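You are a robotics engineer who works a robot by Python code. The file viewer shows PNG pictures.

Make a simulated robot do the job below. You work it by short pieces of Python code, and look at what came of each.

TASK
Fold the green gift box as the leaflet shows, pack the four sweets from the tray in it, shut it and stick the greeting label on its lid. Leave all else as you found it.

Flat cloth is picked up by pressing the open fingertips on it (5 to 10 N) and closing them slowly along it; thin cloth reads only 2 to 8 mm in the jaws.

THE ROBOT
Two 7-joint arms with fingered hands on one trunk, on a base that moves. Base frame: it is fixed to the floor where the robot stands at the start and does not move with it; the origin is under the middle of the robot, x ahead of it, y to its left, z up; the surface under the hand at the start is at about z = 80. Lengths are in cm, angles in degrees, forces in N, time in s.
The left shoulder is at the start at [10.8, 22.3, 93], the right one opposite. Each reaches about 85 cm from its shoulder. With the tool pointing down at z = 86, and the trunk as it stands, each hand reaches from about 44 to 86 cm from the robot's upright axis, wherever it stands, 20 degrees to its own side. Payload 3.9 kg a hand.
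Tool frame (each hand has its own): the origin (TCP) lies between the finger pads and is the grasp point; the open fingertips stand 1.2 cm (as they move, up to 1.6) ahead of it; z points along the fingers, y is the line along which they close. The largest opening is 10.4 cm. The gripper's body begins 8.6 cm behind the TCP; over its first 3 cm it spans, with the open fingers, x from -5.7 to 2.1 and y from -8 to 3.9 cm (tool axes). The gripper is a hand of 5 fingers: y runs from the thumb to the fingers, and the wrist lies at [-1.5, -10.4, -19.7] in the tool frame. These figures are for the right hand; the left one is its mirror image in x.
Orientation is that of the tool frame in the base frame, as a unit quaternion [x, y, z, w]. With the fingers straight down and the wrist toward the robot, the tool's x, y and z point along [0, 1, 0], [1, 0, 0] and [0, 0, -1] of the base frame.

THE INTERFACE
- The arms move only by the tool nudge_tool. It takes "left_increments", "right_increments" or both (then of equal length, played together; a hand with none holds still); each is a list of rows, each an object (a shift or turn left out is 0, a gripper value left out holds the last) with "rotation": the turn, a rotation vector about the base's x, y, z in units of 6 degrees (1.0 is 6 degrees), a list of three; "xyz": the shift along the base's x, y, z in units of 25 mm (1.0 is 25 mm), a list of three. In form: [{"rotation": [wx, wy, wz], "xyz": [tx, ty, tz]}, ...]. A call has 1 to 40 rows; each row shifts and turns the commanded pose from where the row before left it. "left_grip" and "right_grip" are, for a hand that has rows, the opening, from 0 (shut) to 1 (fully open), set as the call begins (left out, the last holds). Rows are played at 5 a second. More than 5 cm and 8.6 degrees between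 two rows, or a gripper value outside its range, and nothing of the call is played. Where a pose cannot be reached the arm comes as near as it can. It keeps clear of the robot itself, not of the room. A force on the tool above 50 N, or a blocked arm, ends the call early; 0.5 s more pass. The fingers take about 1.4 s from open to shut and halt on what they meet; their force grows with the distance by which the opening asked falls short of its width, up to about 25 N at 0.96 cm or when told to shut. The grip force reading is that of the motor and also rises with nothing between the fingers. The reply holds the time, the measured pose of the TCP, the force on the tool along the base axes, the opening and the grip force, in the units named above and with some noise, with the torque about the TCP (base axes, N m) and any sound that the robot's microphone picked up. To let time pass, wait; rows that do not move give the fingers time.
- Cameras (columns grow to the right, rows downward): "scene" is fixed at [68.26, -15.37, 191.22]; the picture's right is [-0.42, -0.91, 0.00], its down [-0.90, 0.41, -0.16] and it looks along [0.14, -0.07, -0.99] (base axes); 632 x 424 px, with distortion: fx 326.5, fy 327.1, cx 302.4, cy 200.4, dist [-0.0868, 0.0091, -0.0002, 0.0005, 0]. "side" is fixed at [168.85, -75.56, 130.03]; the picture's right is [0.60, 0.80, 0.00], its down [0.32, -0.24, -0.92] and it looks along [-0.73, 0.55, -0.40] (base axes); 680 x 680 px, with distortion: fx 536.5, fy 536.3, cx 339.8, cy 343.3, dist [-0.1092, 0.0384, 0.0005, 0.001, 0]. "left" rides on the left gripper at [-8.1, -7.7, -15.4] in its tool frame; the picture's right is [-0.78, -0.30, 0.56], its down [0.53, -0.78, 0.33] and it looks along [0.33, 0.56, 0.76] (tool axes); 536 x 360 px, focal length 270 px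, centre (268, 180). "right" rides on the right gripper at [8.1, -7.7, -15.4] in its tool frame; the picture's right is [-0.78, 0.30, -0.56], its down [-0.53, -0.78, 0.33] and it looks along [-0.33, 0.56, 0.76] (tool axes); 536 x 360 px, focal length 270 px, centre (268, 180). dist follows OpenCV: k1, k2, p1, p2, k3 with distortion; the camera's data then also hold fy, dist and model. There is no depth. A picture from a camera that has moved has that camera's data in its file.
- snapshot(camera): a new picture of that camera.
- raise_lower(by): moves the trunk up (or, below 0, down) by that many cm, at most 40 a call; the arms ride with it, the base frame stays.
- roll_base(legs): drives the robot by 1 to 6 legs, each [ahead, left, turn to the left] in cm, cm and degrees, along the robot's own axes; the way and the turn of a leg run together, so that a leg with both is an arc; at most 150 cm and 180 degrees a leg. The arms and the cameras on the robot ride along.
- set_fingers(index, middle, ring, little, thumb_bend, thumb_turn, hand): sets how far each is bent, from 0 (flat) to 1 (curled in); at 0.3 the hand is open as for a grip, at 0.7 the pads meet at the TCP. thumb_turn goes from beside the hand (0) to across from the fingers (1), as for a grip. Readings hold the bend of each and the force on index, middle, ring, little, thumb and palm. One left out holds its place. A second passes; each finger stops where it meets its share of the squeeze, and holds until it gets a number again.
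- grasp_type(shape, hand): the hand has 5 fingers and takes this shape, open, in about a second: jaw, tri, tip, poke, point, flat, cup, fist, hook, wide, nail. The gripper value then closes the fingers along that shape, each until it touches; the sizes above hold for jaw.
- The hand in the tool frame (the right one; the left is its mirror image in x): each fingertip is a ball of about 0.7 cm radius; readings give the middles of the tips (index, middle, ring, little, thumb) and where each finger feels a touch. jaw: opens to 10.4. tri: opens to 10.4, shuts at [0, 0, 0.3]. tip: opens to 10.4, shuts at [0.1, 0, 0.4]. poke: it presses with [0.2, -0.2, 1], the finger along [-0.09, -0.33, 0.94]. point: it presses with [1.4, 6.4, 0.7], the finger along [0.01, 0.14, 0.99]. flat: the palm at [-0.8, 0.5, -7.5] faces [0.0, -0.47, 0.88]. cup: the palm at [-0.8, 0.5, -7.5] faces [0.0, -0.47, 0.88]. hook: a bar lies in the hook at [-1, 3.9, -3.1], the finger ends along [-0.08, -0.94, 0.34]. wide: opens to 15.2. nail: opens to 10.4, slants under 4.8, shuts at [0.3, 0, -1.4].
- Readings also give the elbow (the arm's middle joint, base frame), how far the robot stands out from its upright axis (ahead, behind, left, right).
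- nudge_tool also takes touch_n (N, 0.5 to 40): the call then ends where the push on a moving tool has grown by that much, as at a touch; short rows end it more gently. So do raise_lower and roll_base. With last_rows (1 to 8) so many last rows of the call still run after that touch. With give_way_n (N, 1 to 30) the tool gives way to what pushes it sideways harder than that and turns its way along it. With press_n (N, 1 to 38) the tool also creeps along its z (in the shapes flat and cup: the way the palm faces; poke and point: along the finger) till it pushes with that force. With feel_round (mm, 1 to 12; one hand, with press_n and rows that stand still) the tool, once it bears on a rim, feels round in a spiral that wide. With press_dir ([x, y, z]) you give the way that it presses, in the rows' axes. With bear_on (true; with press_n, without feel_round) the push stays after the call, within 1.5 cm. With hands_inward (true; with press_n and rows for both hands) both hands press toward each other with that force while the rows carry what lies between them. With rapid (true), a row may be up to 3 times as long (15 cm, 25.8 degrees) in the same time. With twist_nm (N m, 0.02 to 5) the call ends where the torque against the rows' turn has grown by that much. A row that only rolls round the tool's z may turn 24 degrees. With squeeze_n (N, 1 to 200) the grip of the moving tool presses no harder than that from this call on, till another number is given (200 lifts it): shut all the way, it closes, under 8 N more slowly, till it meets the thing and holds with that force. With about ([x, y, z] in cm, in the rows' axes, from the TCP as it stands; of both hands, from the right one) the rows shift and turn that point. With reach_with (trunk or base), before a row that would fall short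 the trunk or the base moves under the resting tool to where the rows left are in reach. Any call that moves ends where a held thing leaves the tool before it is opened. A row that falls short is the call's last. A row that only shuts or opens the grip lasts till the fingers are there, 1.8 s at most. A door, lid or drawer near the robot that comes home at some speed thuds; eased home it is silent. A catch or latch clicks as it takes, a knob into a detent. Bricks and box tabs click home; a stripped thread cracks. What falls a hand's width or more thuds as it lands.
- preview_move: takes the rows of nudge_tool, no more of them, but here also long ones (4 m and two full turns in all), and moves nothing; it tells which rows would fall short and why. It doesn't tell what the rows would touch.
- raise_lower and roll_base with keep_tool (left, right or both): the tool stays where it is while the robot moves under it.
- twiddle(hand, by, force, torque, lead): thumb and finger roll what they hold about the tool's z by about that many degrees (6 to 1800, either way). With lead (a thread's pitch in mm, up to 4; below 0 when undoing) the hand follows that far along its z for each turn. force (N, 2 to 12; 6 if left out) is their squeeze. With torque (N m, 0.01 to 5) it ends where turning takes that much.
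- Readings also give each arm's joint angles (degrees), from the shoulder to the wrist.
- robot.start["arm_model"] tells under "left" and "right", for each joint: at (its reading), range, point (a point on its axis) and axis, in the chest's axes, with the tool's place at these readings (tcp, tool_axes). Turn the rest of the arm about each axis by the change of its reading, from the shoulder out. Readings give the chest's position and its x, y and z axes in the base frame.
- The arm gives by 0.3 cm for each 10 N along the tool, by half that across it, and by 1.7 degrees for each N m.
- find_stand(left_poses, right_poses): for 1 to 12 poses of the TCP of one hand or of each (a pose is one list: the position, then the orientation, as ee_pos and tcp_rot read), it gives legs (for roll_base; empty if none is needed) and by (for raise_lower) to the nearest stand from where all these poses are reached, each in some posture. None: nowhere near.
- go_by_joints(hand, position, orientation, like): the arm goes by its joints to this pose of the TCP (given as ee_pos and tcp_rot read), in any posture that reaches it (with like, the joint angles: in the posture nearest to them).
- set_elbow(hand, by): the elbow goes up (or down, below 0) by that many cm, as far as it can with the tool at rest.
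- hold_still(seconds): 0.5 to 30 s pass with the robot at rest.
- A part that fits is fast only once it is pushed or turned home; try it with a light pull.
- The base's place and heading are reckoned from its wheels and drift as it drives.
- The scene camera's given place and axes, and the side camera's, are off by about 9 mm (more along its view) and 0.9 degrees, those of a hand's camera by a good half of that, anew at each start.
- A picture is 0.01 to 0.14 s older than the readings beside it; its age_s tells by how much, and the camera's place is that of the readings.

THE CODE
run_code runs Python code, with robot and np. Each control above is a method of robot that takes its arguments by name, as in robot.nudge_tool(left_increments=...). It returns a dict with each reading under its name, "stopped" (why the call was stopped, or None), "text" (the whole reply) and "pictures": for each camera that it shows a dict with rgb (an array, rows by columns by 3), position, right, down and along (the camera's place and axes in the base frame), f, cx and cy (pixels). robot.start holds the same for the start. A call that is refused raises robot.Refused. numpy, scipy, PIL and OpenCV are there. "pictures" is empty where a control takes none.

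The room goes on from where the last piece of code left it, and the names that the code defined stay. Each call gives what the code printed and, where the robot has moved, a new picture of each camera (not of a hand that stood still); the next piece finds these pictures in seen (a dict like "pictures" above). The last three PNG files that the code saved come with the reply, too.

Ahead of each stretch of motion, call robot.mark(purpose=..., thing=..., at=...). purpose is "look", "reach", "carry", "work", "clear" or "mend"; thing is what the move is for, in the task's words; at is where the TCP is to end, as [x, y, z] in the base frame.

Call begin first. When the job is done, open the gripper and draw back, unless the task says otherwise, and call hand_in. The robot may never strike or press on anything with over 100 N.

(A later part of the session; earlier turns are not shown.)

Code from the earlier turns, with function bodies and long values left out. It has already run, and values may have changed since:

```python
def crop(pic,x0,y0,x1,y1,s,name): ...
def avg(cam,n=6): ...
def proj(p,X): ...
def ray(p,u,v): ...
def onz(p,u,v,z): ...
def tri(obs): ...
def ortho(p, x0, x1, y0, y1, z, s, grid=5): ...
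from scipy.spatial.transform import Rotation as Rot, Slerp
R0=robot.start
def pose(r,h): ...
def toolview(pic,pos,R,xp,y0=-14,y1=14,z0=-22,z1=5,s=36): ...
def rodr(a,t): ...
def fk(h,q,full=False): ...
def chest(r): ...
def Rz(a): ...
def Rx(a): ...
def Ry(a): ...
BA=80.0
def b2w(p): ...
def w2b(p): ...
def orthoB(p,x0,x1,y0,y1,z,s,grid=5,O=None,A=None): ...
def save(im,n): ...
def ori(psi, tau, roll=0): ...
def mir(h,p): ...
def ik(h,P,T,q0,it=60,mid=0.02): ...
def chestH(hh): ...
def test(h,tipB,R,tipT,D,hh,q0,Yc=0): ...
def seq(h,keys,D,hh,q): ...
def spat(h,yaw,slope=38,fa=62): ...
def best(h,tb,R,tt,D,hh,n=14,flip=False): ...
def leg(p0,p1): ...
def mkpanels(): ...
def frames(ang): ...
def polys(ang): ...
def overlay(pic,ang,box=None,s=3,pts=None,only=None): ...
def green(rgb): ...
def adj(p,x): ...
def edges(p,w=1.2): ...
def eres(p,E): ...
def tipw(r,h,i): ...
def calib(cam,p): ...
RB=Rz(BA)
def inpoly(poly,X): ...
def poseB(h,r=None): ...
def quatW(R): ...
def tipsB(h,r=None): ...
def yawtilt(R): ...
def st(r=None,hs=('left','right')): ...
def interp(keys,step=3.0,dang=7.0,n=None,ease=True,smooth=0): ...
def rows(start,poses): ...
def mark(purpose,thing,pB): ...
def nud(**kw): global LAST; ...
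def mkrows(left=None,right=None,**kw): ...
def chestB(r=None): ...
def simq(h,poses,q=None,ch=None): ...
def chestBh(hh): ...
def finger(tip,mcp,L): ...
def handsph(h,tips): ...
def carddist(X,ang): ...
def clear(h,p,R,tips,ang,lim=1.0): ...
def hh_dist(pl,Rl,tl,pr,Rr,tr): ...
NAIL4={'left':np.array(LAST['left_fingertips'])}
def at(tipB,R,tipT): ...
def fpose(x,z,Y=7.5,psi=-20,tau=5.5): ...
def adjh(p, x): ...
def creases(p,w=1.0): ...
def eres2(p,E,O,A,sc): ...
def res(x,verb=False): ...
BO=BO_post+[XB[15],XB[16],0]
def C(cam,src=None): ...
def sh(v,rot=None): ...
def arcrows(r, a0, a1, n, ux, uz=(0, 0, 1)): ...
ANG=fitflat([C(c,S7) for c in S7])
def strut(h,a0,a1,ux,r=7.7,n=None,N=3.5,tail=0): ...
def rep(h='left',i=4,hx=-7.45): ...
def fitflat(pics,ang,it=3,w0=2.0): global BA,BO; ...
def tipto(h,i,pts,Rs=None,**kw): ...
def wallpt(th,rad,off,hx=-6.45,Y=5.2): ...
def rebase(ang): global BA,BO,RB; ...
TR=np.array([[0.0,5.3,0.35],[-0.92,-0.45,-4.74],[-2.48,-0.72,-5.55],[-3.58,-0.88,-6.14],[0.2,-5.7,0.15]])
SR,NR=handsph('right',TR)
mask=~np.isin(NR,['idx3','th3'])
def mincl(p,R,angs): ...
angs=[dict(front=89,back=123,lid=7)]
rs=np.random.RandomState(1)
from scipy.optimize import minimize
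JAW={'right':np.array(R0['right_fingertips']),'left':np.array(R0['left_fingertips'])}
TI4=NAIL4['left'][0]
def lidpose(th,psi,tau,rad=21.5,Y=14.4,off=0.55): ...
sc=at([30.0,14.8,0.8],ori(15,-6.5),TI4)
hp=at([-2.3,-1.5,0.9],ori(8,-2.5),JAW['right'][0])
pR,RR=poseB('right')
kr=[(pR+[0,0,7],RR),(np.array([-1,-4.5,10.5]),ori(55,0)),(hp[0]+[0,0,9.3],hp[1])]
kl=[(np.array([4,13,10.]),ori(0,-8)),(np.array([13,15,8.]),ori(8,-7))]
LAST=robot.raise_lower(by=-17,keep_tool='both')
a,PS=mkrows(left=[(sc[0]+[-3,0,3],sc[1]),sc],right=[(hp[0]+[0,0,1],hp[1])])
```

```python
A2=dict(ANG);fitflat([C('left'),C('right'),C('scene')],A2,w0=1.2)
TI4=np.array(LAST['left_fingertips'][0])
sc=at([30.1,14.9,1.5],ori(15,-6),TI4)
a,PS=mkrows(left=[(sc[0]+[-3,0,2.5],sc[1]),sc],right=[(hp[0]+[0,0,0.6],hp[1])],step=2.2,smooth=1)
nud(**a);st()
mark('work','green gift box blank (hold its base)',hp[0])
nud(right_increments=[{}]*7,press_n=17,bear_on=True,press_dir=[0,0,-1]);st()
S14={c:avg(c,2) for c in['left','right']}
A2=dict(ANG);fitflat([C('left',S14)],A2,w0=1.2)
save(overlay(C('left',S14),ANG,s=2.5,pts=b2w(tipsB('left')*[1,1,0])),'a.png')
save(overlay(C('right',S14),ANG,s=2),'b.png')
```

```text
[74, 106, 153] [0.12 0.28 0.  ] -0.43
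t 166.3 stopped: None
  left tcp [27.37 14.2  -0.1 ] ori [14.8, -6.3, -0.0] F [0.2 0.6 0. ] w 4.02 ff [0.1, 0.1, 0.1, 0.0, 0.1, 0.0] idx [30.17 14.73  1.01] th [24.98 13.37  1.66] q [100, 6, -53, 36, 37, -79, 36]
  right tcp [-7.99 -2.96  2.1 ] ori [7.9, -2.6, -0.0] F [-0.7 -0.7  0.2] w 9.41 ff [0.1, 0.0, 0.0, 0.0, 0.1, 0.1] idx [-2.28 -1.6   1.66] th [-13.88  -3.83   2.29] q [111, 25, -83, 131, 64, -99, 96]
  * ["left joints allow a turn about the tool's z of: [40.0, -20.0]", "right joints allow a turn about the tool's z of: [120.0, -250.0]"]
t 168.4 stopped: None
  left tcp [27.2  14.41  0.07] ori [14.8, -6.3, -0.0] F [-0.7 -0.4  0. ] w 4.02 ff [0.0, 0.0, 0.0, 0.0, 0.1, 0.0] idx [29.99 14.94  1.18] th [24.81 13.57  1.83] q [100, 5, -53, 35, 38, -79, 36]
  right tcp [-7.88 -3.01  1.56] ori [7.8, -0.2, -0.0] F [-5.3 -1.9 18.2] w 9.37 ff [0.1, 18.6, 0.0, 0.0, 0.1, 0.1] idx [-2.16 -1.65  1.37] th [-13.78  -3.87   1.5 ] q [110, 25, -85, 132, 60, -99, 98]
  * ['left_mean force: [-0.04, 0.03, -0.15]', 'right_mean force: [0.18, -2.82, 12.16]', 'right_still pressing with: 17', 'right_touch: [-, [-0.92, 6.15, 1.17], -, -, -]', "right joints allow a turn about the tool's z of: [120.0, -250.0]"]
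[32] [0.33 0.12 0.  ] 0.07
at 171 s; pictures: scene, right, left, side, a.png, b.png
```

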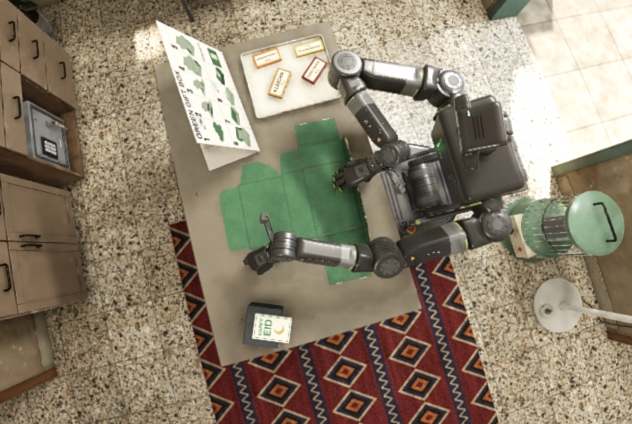

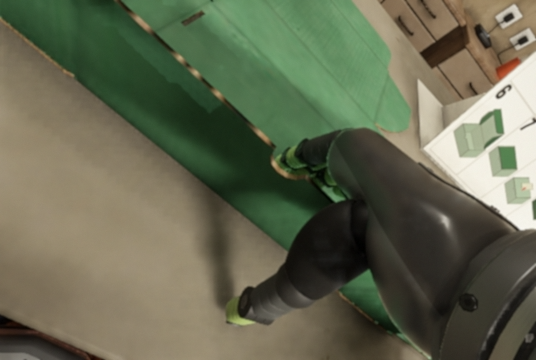

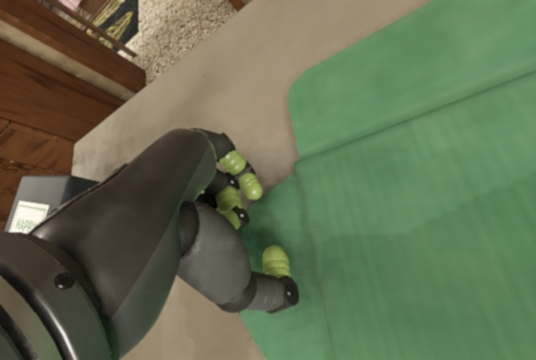

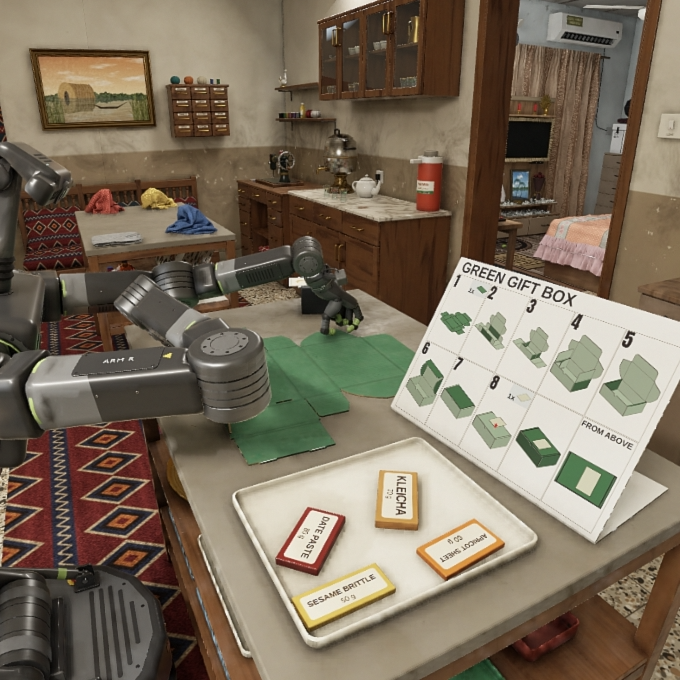

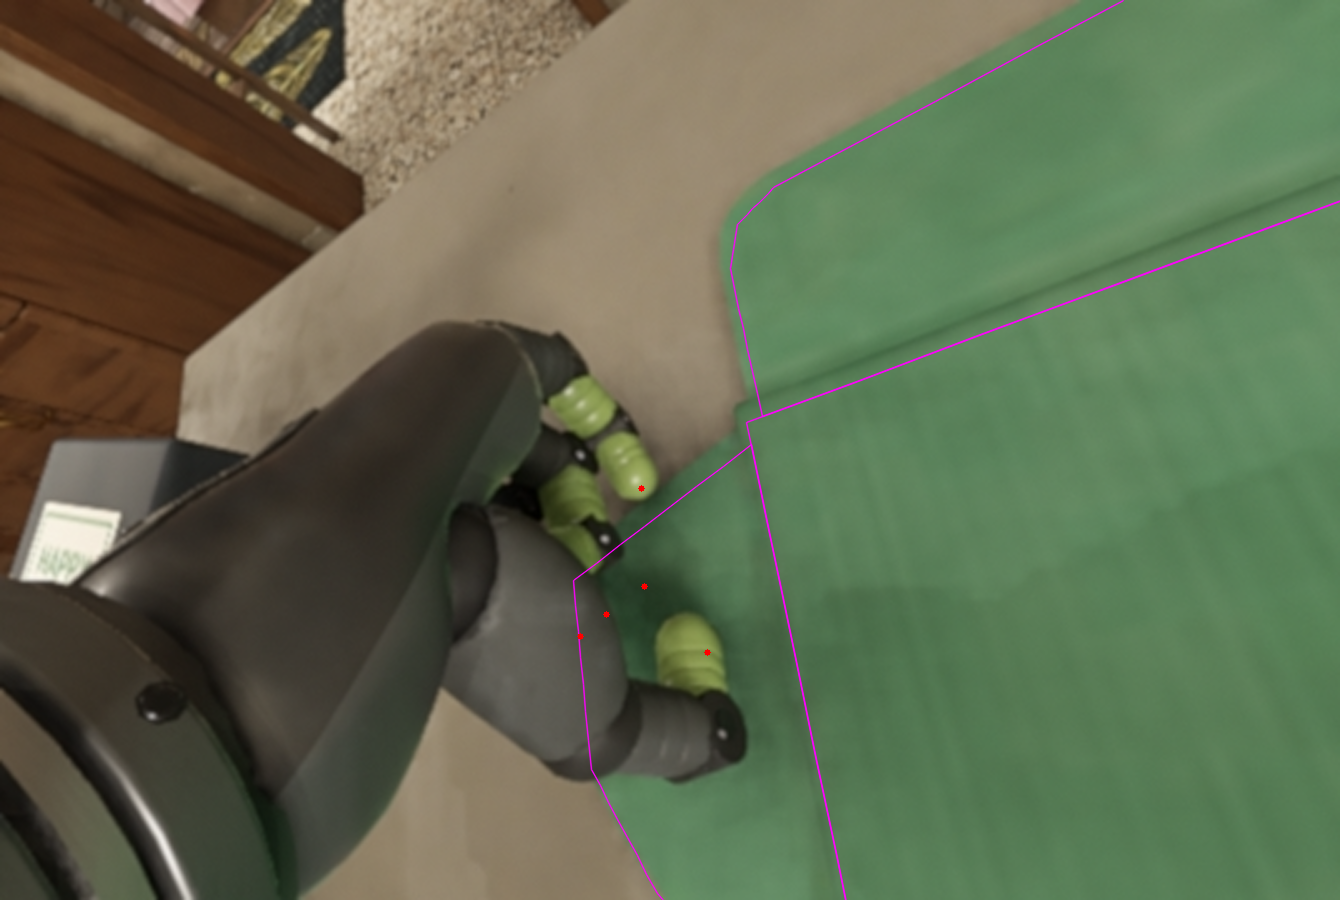

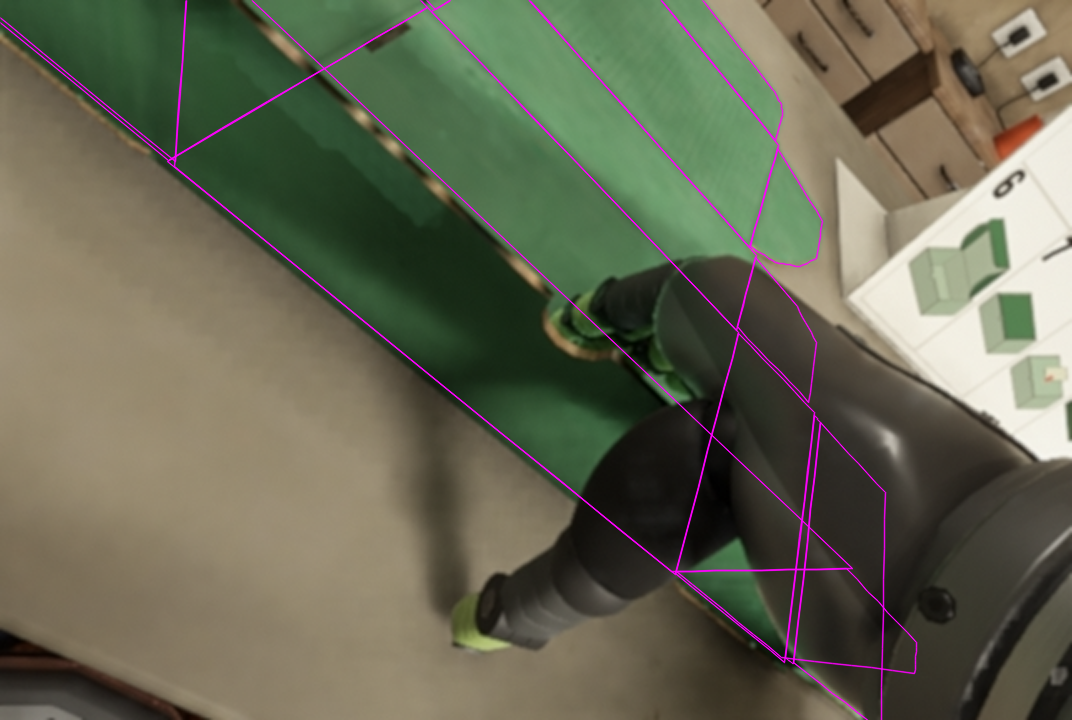

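```python
mark('work','back wall and lid of the green gift box',poseB('left')[0]+[-1,0,3])
r0=nud(left_increments=[sh([0.05,0,0])]*2+[{}]*3,press_n=3,press_dir=[0,0,-1]);st(r0,hs=['left']);print(r0['left_fingertips'][0])
if r0['left_finger forces'][0]<1:
    r0=nud(left_increments=[{}]*3,press_n=3,press_dir=[0,0,-1]);st(r0,hs=['left'])
nrm=np.array([-0.95,-0.31,0])
t=tipsB('left')[0];gap=(np.array([29.15,14.9,0])-t)@nrm-0.45;print('gap',gap)
n=5;r1=nud(left_increments=[sh(nrm*(gap+0.45)/n)]*n,press_n=2.5,press_dir=[0,0,-1])
r2=nud(left_increments=[sh([-0.01-0.005*i,0,0.3]) for i in range(8)]+[{}]*2,press_n=3.5,press_dir=(RB@nrm).tolist())
st(r1,hs=['left']);st(r2)
```

```text
t 173.4 stopped: None
  left tcp [27.39 14.31 -0.46] ori [14.8, -6.2, -0.0] F [-0.1 -0.3  2.5] w 3.98 ff [2.6, 0.1, 0.1, 0.0, 0.0, 0.0] idx [30.05 14.7   0.73] th [25.   13.47  1.29] q [99, 5, -53, 34, 37, -78, 36]
  * ['left_mean force: [-0.28, -0.03, 1.15]', 'left_touch: [[-0.45, 2.53, -0.78], -, -, -, -]', 'right_mean force: [0.53, -2.87, 16.02]', 'right_still pressing with: 17', 'right_touch: [-, [-0.92, 6.39, 0.99], -, -, -]', "left joints allow a turn about the tool's z of: [40.0, -20.0]"]
[-0.3, 2.52, -1.47]
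gap 0.33956435989637185
t 175.3 stopped: None
  left tcp [26.81 14.2  -0.25] ori [14.6, -5.7, -0.0] F [7.7 0.9 5.1] w 4.61 ff [8.4, 0.0, 0.0, 0.1, 0.1, 0.0] idx [29.87 14.95  0.69] th [24.25 13.29  1.57] q [98, 7, -53, 40, 37, -80, 38]
  * ['left_touch: [[-0.16, 2.8, -0.74], -, -, -, -]', 'right_still pressing with: 17', 'right_touch: [-, [-0.94, 6.24, 1.08], -, -, -]', "left joints allow a turn about the tool's z of: [50.0, -20.0]"]
t 178.2 stopped: None
  left tcp [26.81 14.46  1.84] ori [15.0, -6.3, 0.1] F [ 2.3  1.2 -0.3] w 3.94 ff [2.4, 0.1, 0.1, 0.0, 0.1, 0.1] idx [29.53 15.03  3.01] th [24.45 13.66  3.65] q [101, 6, -52, 36, 37, -81, 36]
  right tcp [-7.75 -2.97  1.57] ori [7.5, 0.0, 0.0] F [-3.5 -1.  18.2] w 9.38 ff [0.1, 18.4, 0.0, 0.0, 0.0, 0.0] idx [-2.02 -1.64  1.4 ] th [-13.65  -3.8    1.49] q [110, 25, -85, 132, 60, -99, 98]
  * ['left_mean force: [-1.49, 3.65, -0.54]', 'left_touch: [[-0.51, 2.22, -0.66], -, -, -, -]', 'right_mean force: [1.04, -2.6, 18.53]', 'right_still pressing with: 17', 'right_touch: [-, [-0.86, 6.09, 1.22], -, -, -]', "left joints allow a turn about the tool's z of: [40.0, -20.0]"]
at 179 s; pictures: scene, left, side
```

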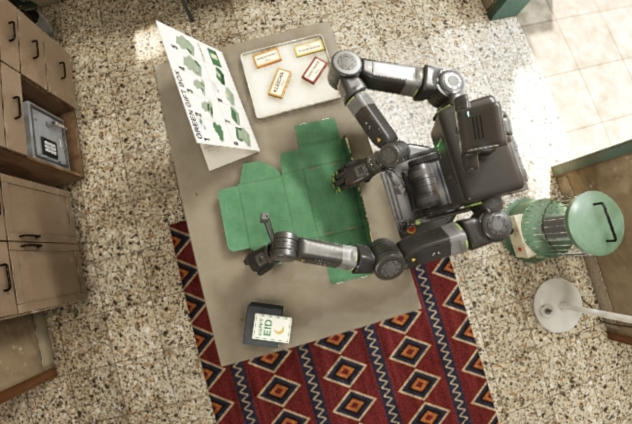

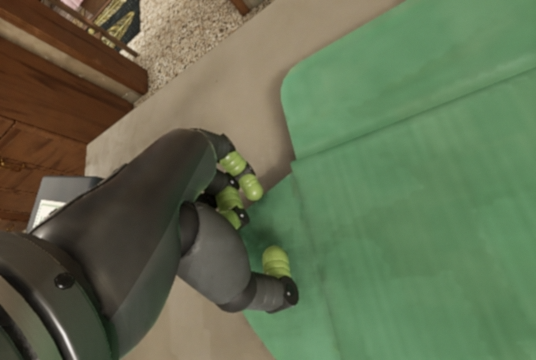

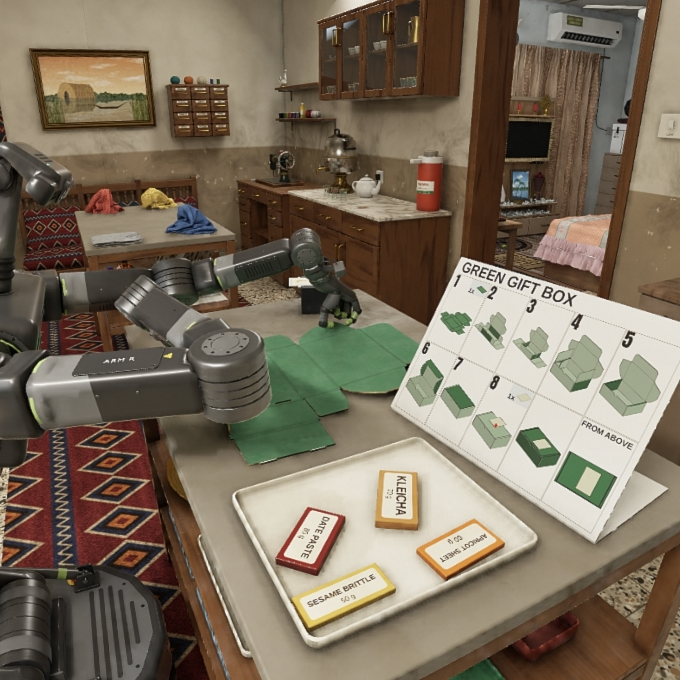

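```python
def swing(h,i,hp_,ax,da,R1=None,N=3.5,ynorm=0,n=None,tail=0,dr=0,step=1.0):
    # turn fingertip i about the hinge (point hp_, axis ax) by da degrees
    p,R=poseB(h);tt=np.array(LAST[h+'_fingertips'][i]);t=p+R@tt;hp_=np.array(hp_,float);ax=np.array(ax,float)
    v=t-hp_;al=(v@ax)*ax;v=v-al;rr=np.linalg.norm(v);n=n or int(np.ceil(abs(np.radians(da))*rr/step))
    sl=Slerp([0,1],Rot.from_matrix([R,R if R1 is None else R1]))
    PS=[at(hp_+al+rodr(ax,da*f)@v*(1+dr*f/rr),sl(f).as_matrix(),tt) for f in np.linspace(0,1,n+1)[1:]]
    kw={h+'_increments':rows((p,R),PS)+[{}]*tail}
    if N: d=-rodr(ax,da/2)@v/rr+np.array([0,ynorm,0]);kw.update(press_n=N,press_dir=(RB@d/np.linalg.norm(d)).tolist())
    nud(**kw)
    t=tipsB(h)[i];v=t-hp_;v-=(v@ax)*ax;F=RB.T@np.array(LAST.get(h+'_mean force') or LAST[h+'_force']);u=v/np.linalg.norm(v)
    print('tip',np.round(t,2),'r',round(np.linalg.norm(v),2),'Frad',round(F@u,1),'Ftan',round(-F@np.cross(ax,u),1),'ff',LAST[h+'_finger forces'][i],(LAST.get(h+'_touch') or [0]*5)[i],LAST['stopped'])
    return LAST[h+'_finger forces'][i]
HB=[7.8,0,0.125];AXB=[0,-1,0]
mark('work','back wall and lid of the green gift box',lidpose(70,0,-6)[0])
for da,psi in[(16,13),(22,8),(26,0)]:
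    if swing('left',0,HB,AXB,da,ori(psi,-6),N=3.5,ynorm=-0.25)<1.0: break
st()
```

```text
tip [27.3  14.56  8.77] r 21.33 Frad -0.9 Ftan -0.4 ff 0.1 0 None
t 181.4 stopped: None
  left tcp [24.51 14.16  7.69] ori [12.9, -6.1, -0.0] F [-1.  -0.1  0. ] w 4.03 ff [0.1, 0.0, 0.0, 0.0, 0.1, 0.0] idx [27.3  14.56  8.77] th [22.11 13.45  9.5 ] q [103, 9, -50, 47, 39, -90, 36]
  right tcp [-7.79 -2.99  1.53] ori [7.4, -0.2, -0.2] F [-3.  -0.9 17.2] w 9.34 ff [0.0, 17.1, 0.0, 0.1, 0.1, 0.1] idx [-2.07 -1.67  1.34] th [-13.7   -3.81   1.47] q [110, 25, -85, 132, 60, -99, 98]
  * ['right_still pressing with: 17', 'right_touch: [-, [-0.9, 6.21, 1.06], -, -, -]', "left joints allow a turn about the tool's z of: [50.0, -30.0]"]
at 182 s; pictures: scene, left, side
```

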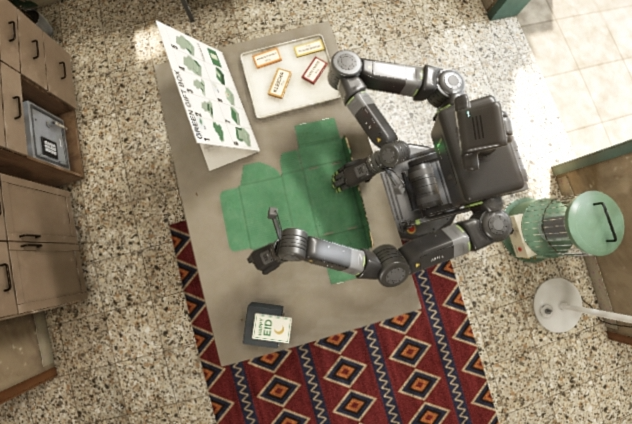

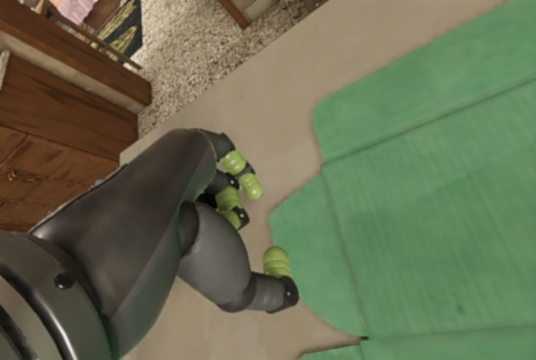

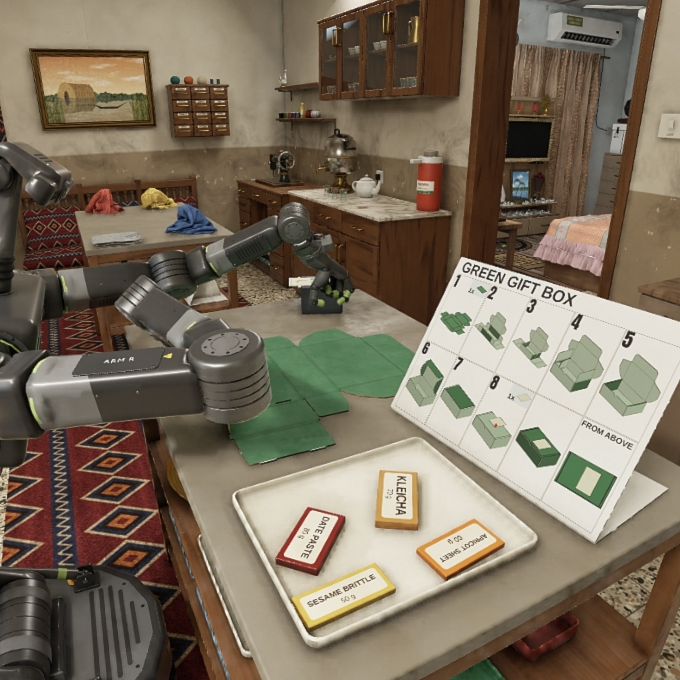

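```python
A2=dict(ANG);fitflat([C('left'),C('side'),C('scene')],A2,w0=1.2)
save(overlay(C('side'),A2,(230,300,430,430),5),'a.png')
mark('mend','back wall and lid of the green gift box',sc[0])
LAST=robot.set_fingers(hand='left',thumb_turn=0.55)
TLc=np.array(LAST['left_fingertips']);print(TLc)
sc=at([30.3,14.7,1.5],ori(17,2),TLc[0])
print(clear('left',sc[0]-[0,0,.75],sc[1],TLc,ANG,1.2),np.round(sc[0]+TLc@sc[1].T,1))
if (sc[0]+sc[1]@TLc[4])[2]>2.3:
    a,PS=mkrows(left=[(sc[0]+[-0.5,0,2.5],sc[1]),sc],step=2.0,smooth=1);nud(**a)
    r0=nud(left_increments=[{}]*6,press_n=3.5,press_dir=[0,0,-1]);st();print(r0['left_fingertips'])
```

```text
[54, 125, 139] [-0.04  0.12  0.  ] 0.14
[[-0.24  2.68 -1.37]
 [ 0.91 -0.46 -4.7 ]
 [ 2.49 -0.7  -5.55]
 [ 3.66 -0.9  -6.12]
 [-5.09 -2.62 -2.81]]
['th3/lid 1.0', 'idx3/dustL 0.7', 'idx2/table 0.5', 'idx3/table 0.0'] [[30.3 14.7  1.5]
 [26.9 14.8  4.7]
 [26.1 16.3  5.6]
 [25.6 17.3  6.1]
 [26.6  8.5  2.8]]
t 189.1 stopped: None
  left tcp [27.56 14.08 -0.72] ori [17.2, 1.9, -0.1] F [0.6 0.5 3. ] w 6.23 ff [2.9, 0.0, 0.1, 0.0, 0.0, 0.1] idx [30.15 14.63  0.74] th [26.6   7.92  2.27] q [94, 9, -53, 49, 29, -78, 45]
  right tcp [-7.92 -2.99  1.39] ori [7.4, -0.2, -0.2] F [-4.  -1.5 16.4] w 9.37 ff [0.1, 17.1, 0.1, 0.1, 0.0, 0.0] idx [-2.19 -1.67  1.2 ] th [-13.82  -3.81   1.33] q [110, 25, -85, 132, 60, -99, 97]
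  * ['left_mean force: [-0.05, 0.23, 0.92]', 'left_touch: [[-0.49, 2.26, -0.72], -, -, -, -]', 'right_mean force: [0.56, -3.66, 16.63]', 'right_still pressing with: 17', 'right_touch: [-, [-0.88, 6.18, 1.11], -, -, -]', "left joints allow a turn about the tool's z of: [60.0, -30.0]"]
[[-0.24, 2.68, -1.37], [0.91, -0.46, -4.7], [2.49, -0.7, -5.55], [3.66, -0.9, -6.12], [-5.61, -2.63, -3.07]]
at 189 s; pictures: scene, left, side, a.png
```

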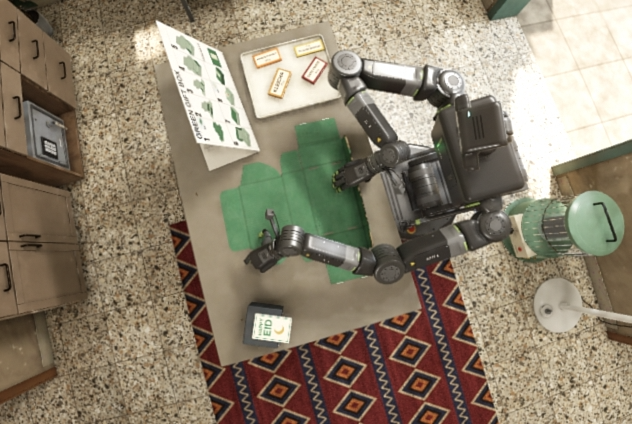

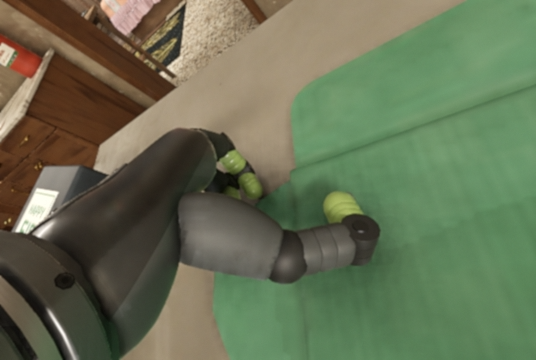

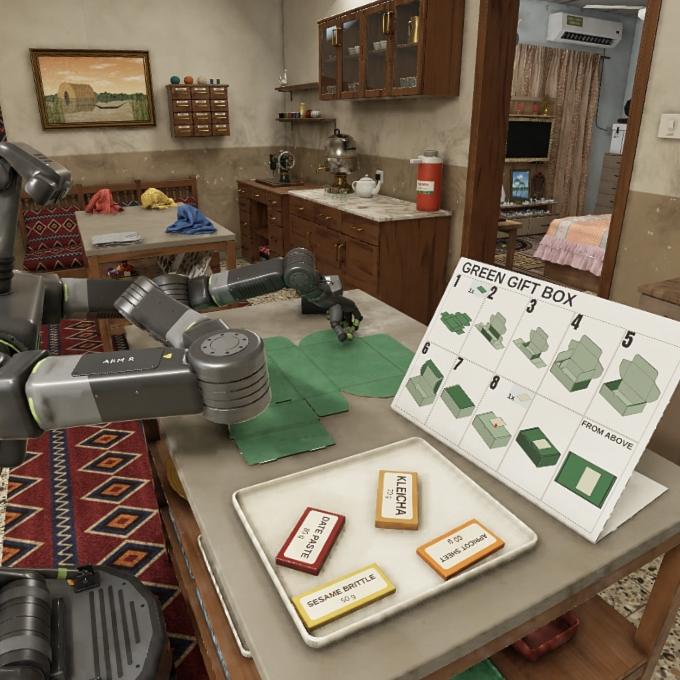

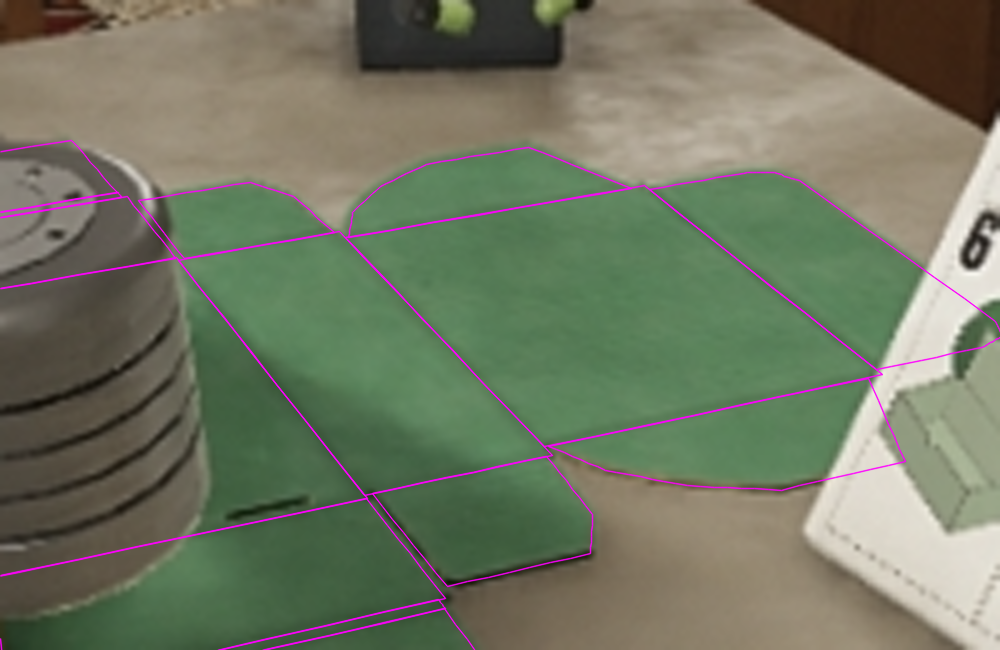

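```python
mark('work','back wall and lid of the green gift box',lidpose(25,0,-6)[0])
r1=nud(left_increments=[sh(nrm*0.15)]*6,press_n=3.5,press_dir=[0,0,-1]);st(r1,hs=['left']);print(r1['left_fingertips'][0])
f=swing('left',0,HB,AXB,6,ori(16,-2),N=7,ynorm=-0.28,n=7)
if f>2: f=swing('left',0,HB,AXB,18,ori(14,-9),N=7,ynorm=-0.28,step=0.7,tail=2)
st()
```

```text
t 191.9 stopped: None
  left tcp [26.92 13.78 -0.63] ori [17.1, 2.2, -0.2] F [3.8 0.7 3.7] w 6.5 ff [5.6, 0.0, 0.1, 0.1, 0.0, 0.1] idx [29.78 14.58  0.93] th [25.94  7.62  2.36] q [93, 10, -53, 52, 29, -80, 47]
  * ['left_touch: [[-0.3, 2.53, -0.79], -, -, -, -]', 'right_still pressing with: 17', 'right_touch: [-, [-0.94, 6.18, 1.08], -, -, -]', "left joints allow a turn about the tool's z of: [70.0, -40.0]"]
[-0.07, 3.02, -1.45]
tip [29.51 14.66  2.5 ] r 21.84 Frad 5.8 Ftan 0.2 ff 4.8 [0.1, 2.94, -0.54] None
tip [27.62 14.89  9.33] r 21.85 Frad 5.4 Ftan 1.6 ff 7.0 [-0.31, 3.15, -0.46] None
t 197.7 stopped: None
  left tcp [24.19 14.03  8.58] ori [14.0, -8.9, -0.1] F [5.8 2.  2.1] w 6.83 ff [7.0, 0.0, 0.1, 0.0, 0.1, 0.0] idx [27.62 14.89  9.33] th [23.49  8.08 12.03] q [105, 7, -47, 42, 38, -92, 35]
  right tcp [-7.94 -2.96  1.36] ori [7.7, -0.2, -0.0] F [-3.8 -2.1 15. ] w 9.28 ff [0.1, 15.9, 0.1, 0.0, 0.1, 0.0] idx [-2.22 -1.62  1.17] th [-13.84  -3.81   1.3 ] q [110, 25, -85, 132, 60, -99, 98]
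  * ['left_mean force: [-1.21, 5.97, 0.85]', 'left_touch: [[-0.31, 3.15, -0.46], -, -, -, -]', 'right_mean force: [0.45, -3.7, 16.62]', 'right_still pressing with: 17', 'right_touch: [-, [-0.96, 6.15, 1.06], -, -, -]', "left joints allow a turn about the tool's z of: [50.0, -30.0]"]
at 198 s; pictures: scene, left, side
```

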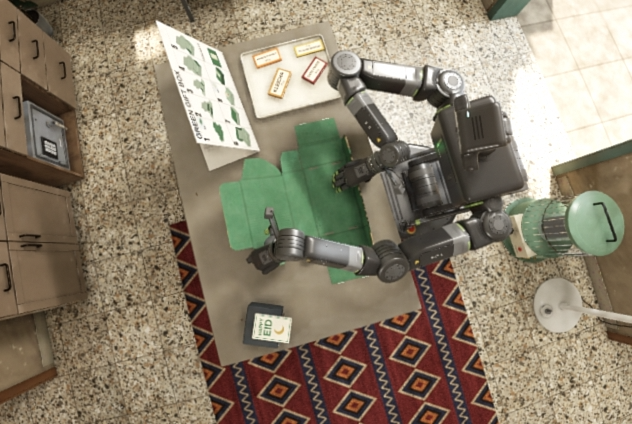

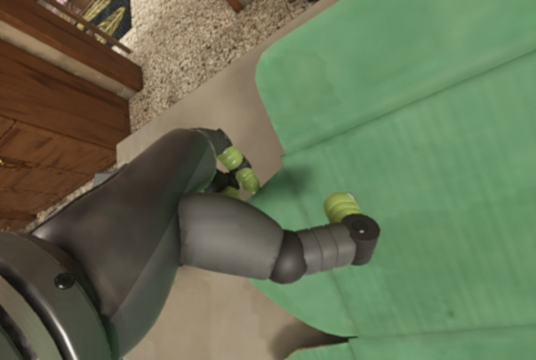

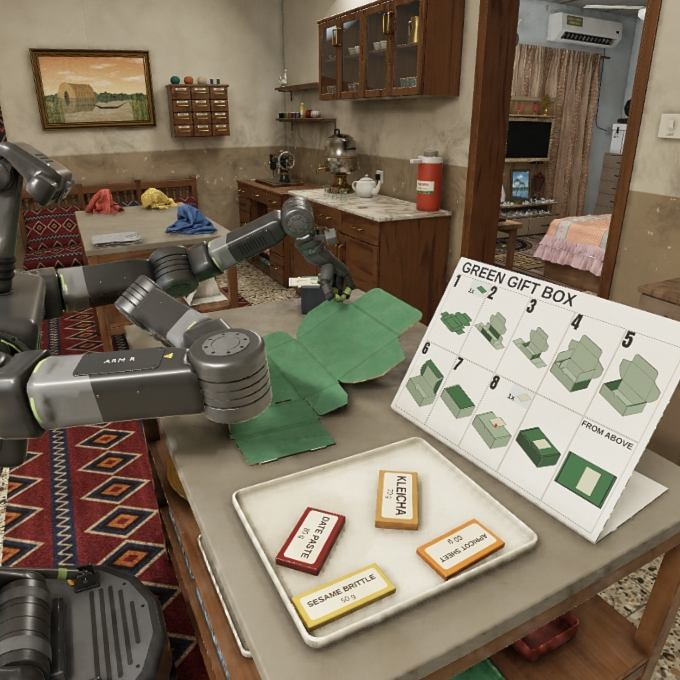

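```python
mark('work','back wall and lid of the green gift box',lidpose(85,0,-10)[0])
f=swing('left',0,HB,AXB,20,ori(10,-11),N=6.5,ynorm=-0.25,step=0.9)
if f>2: f=swing('left',0,HB,AXB,22,ori(3,-10),N=5.5,ynorm=-0.2,step=1.1)
if f>2: f=swing('left',0,HB,AXB,22,ori(-5,-6),N=4.5,ynorm=-0.2,step=1.1,tail=2)
st()
S15={c:avg(c,2) for c in['left','right','side','scene']}
ANG.update(back=84,lid=5,front=87)
save(overlay(C('left',S15),ANG,s=2),'a.png')
save(overlay(C('right',S15),ANG,s=2),'b.png')
save(overlay(C('side',S15),ANG,(180,180,430,480),4),'c.png')
```

```text
tip [21.87 14.01 15.4 ] r 20.77 Frad 0.7 Ftan -0.3 ff 0.0 0 None
t 201.3 stopped: None
  left tcp [18.97 13.68 14.5 ] ori [9.9, -11.0, -0.1] F [ 0.2 -0.9  0.7] w 6.29 ff [0.0, 0.0, 0.0, 0.0, 0.0, 0.1] idx [21.87 14.01 15.4 ] th [17.98  7.82 18.02] q [106, 11, -44, 55, 41, -106, 35]
  right tcp [-7.94 -2.95  1.42] ori [7.7, -0.1, -0.1] F [-3.9 -1.3 18.3] w 9.39 ff [0.1, 17.8, 0.0, 0.0, 0.0, 0.1] idx [-2.22 -1.61  1.24] th [-13.84  -3.79   1.35] q [110, 25, -85, 132, 60, -99, 97]
  * ['right_still pressing with: 17', 'right_touch: [-, [-0.99, 6.2, 1.14], -, -, -]', "left joints allow a turn about the tool's z of: [60.0, -50.0]"]
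at 206 s; pictures: scene, left, side, a.png, b.png, c.png
```

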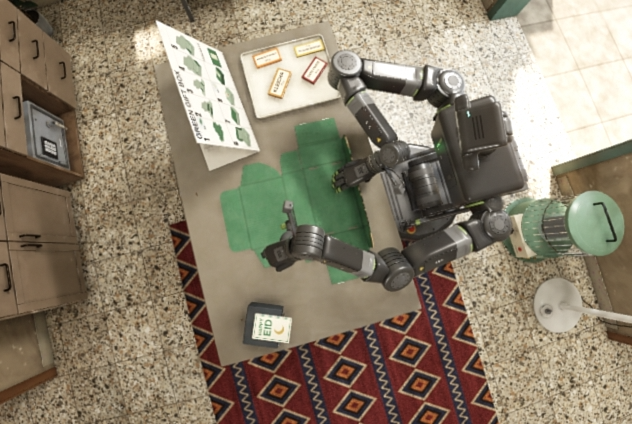

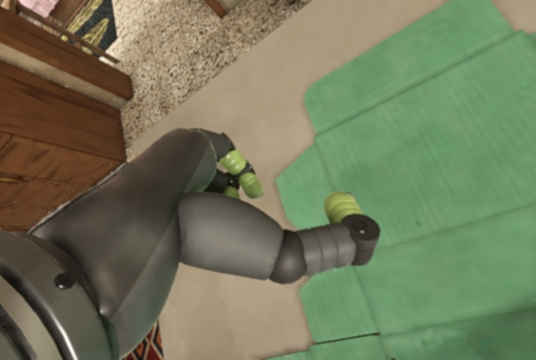

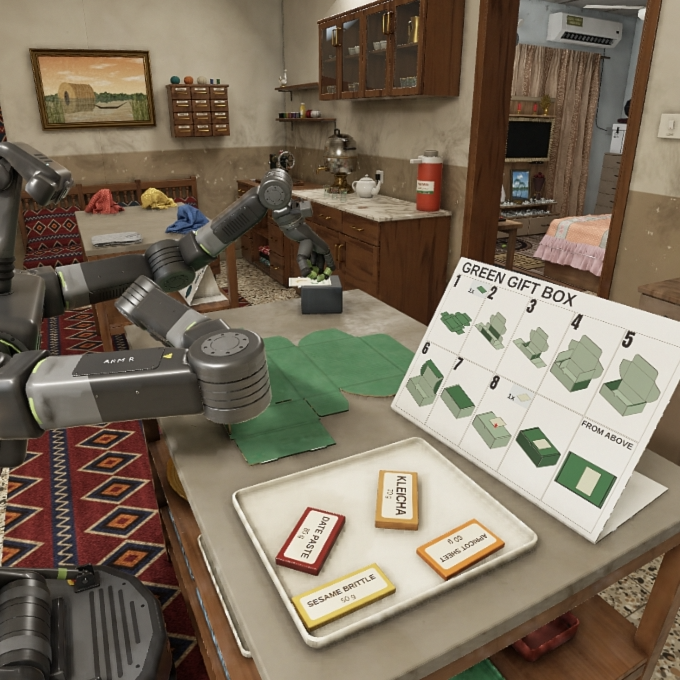

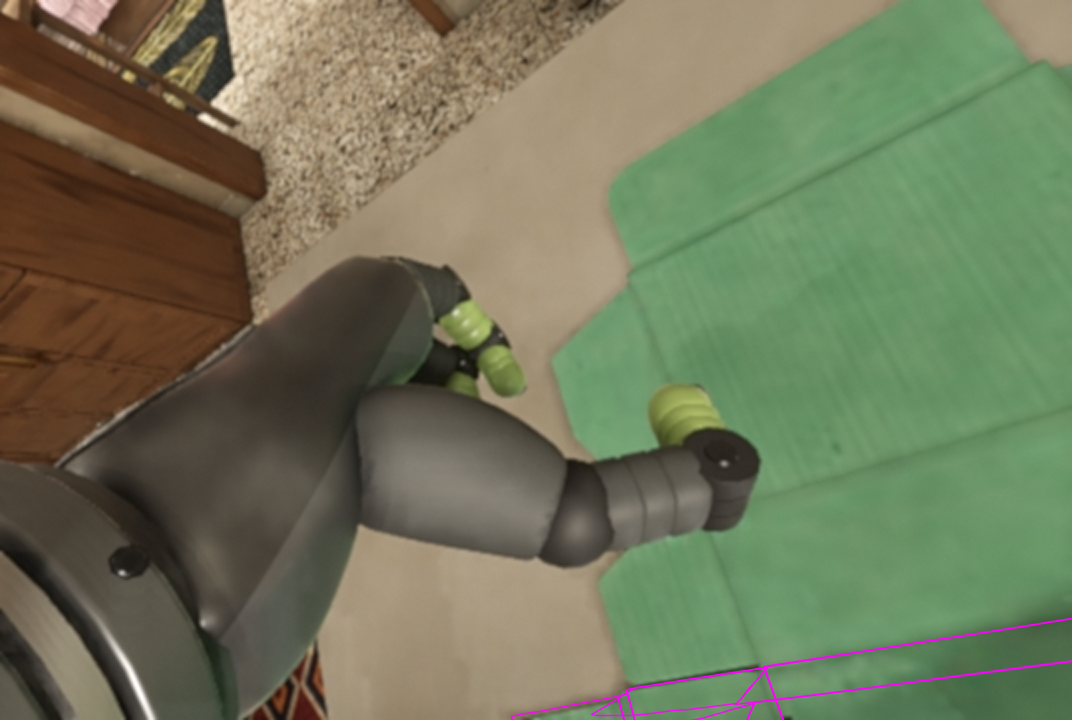

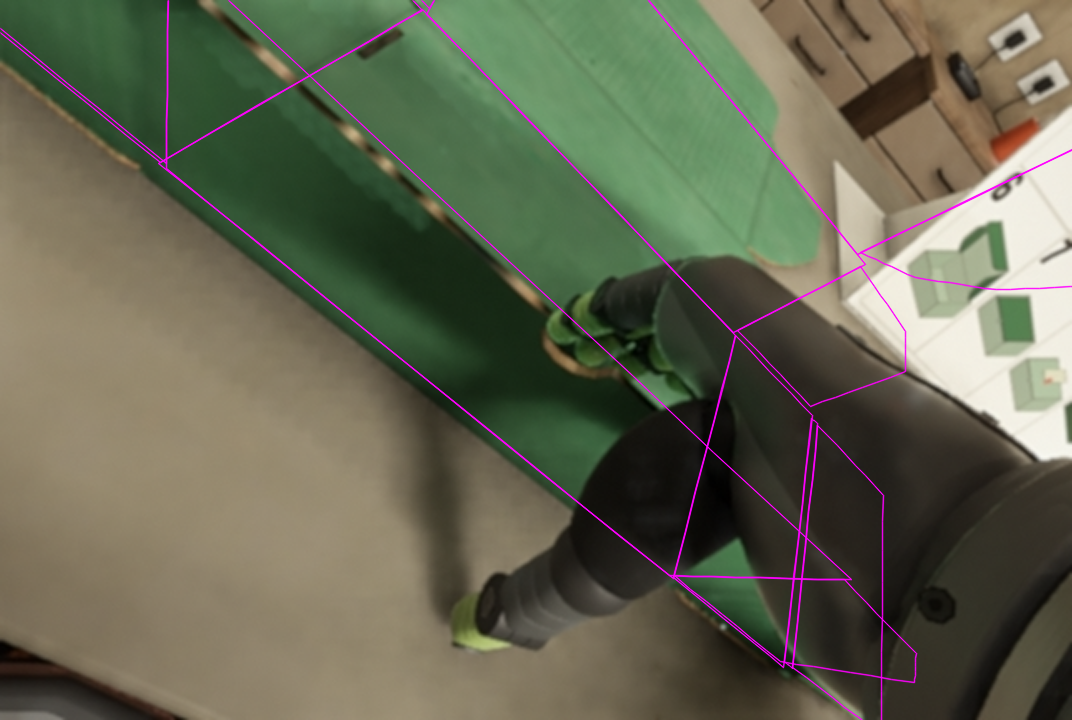

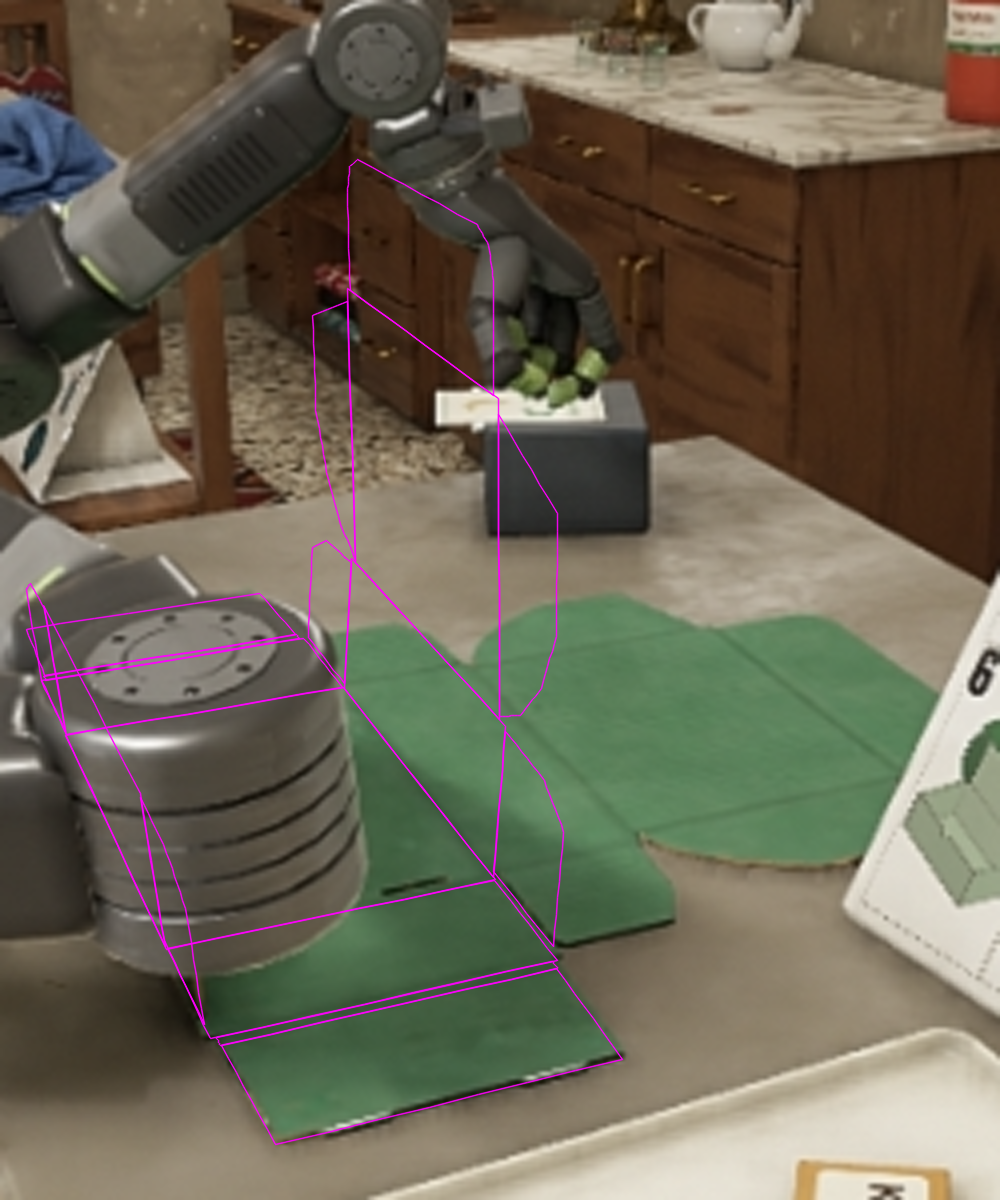

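```python
ANG.update(back=0,lid=0,front=87)
A2=dict(ANG);fitflat([C(c,S15) for c in S15],A2,w0=1.2)
A2=dict(ANG);fitflat([C('right',S15)],A2,w0=1.2)
JS={'right':np.array([[0.6,0.8,0.4],[-1.1,0.8,0.4],[-2.7,0.9,0],[-4.2,1,-1.2],[0,-0.9,0.3]])};JS['left']=mir('left',JS['right'])
PIV=np.array([37.9,0,0])
def tilted(pose_,a,aR=None): return (PIV+Ry(a)@(pose_[0]-PIV),Ry(a if aR is None else aR)@pose_[1])
for roll in(0,20,35):
    g=(np.array([-8.1,-4.5,4.6]),ori(0,0,roll))
    print(roll,np.round(g[0]+g[1]@[-1.5,-10.4,-19.7],1),clear('right',*g,JS['right'],ANG,1.0))
    print('   ',simq('right',[g,g,tilted(g,7,4),tilted(g,14,8)])[1:])
    a,PS=mkrows(right=[g,tilted(g,7,4),tilted(g,14,8)]);print('   ',robot.preview_move(**a)['text'].split('\n')[0])
```

```text
[87, 77, 127, 134] [-0.09  0.14  0.  ] 0.47
[75] [-0.29  0.03  0.  ] 0.22
0 [-18.5  -6.   24.3] ['idx2/front 0.6', 'idx3/front -0.1', 'lit2/front 0.9', 'lit3/front 0.2', 'mid2/front 1.0', 'mid3/front -0.1', 'ring3/front -0.0', 'th3/front 0.1']
    [([123, 26, -89, 132, 71, -97, 106], 0.0, 0), ([130, 27, -86, 124, 83, -95, 97], 0.0, 0), ([136, 26, -84, 113, 93, -96, 87], 0.0, 0)]
    every row is in reach
20 [-18.5 -12.6  22.6] ['idx2/front 0.7', 'idx3/front -0.1', 'lit2/front 0.8', 'lit3/front 0.1', 'mid2/front 0.9', 'mid3/front -0.2', 'ring3/front -0.1', 'th3/front 0.1']
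    [([109, 39, -79, 139, 61, -87, 108], 0.0, 0), ([117, 39, -74, 132, 76, -87, 102], 0.0, 0), ([123, 37, -72, 121, 87, -88, 95], 0.0, 0)]
    every row is in reach
35 [-18.5 -17.   19.9] ['idx2/front 0.7', 'idx3/front -0.1', 'lit2/front 0.7', 'lit3/front 0.0', 'mid2/front 0.9', 'mid3/front -0.2', 'palm/front 0.7', 'ring3/front -0.1', 'th3/front 0.1', 'palm/efR 0.7']
    [([96, 49, -72, 143, 53, -75, 109], 0.0, 0), ([105, 47, -67, 137, 70, -77, 105], 0.0, 0), ([113, 45, -64, 127, 83, -80, 100], 0.0, 0)]
    every row is in reach
at 209 s; pictures: scene, side
```

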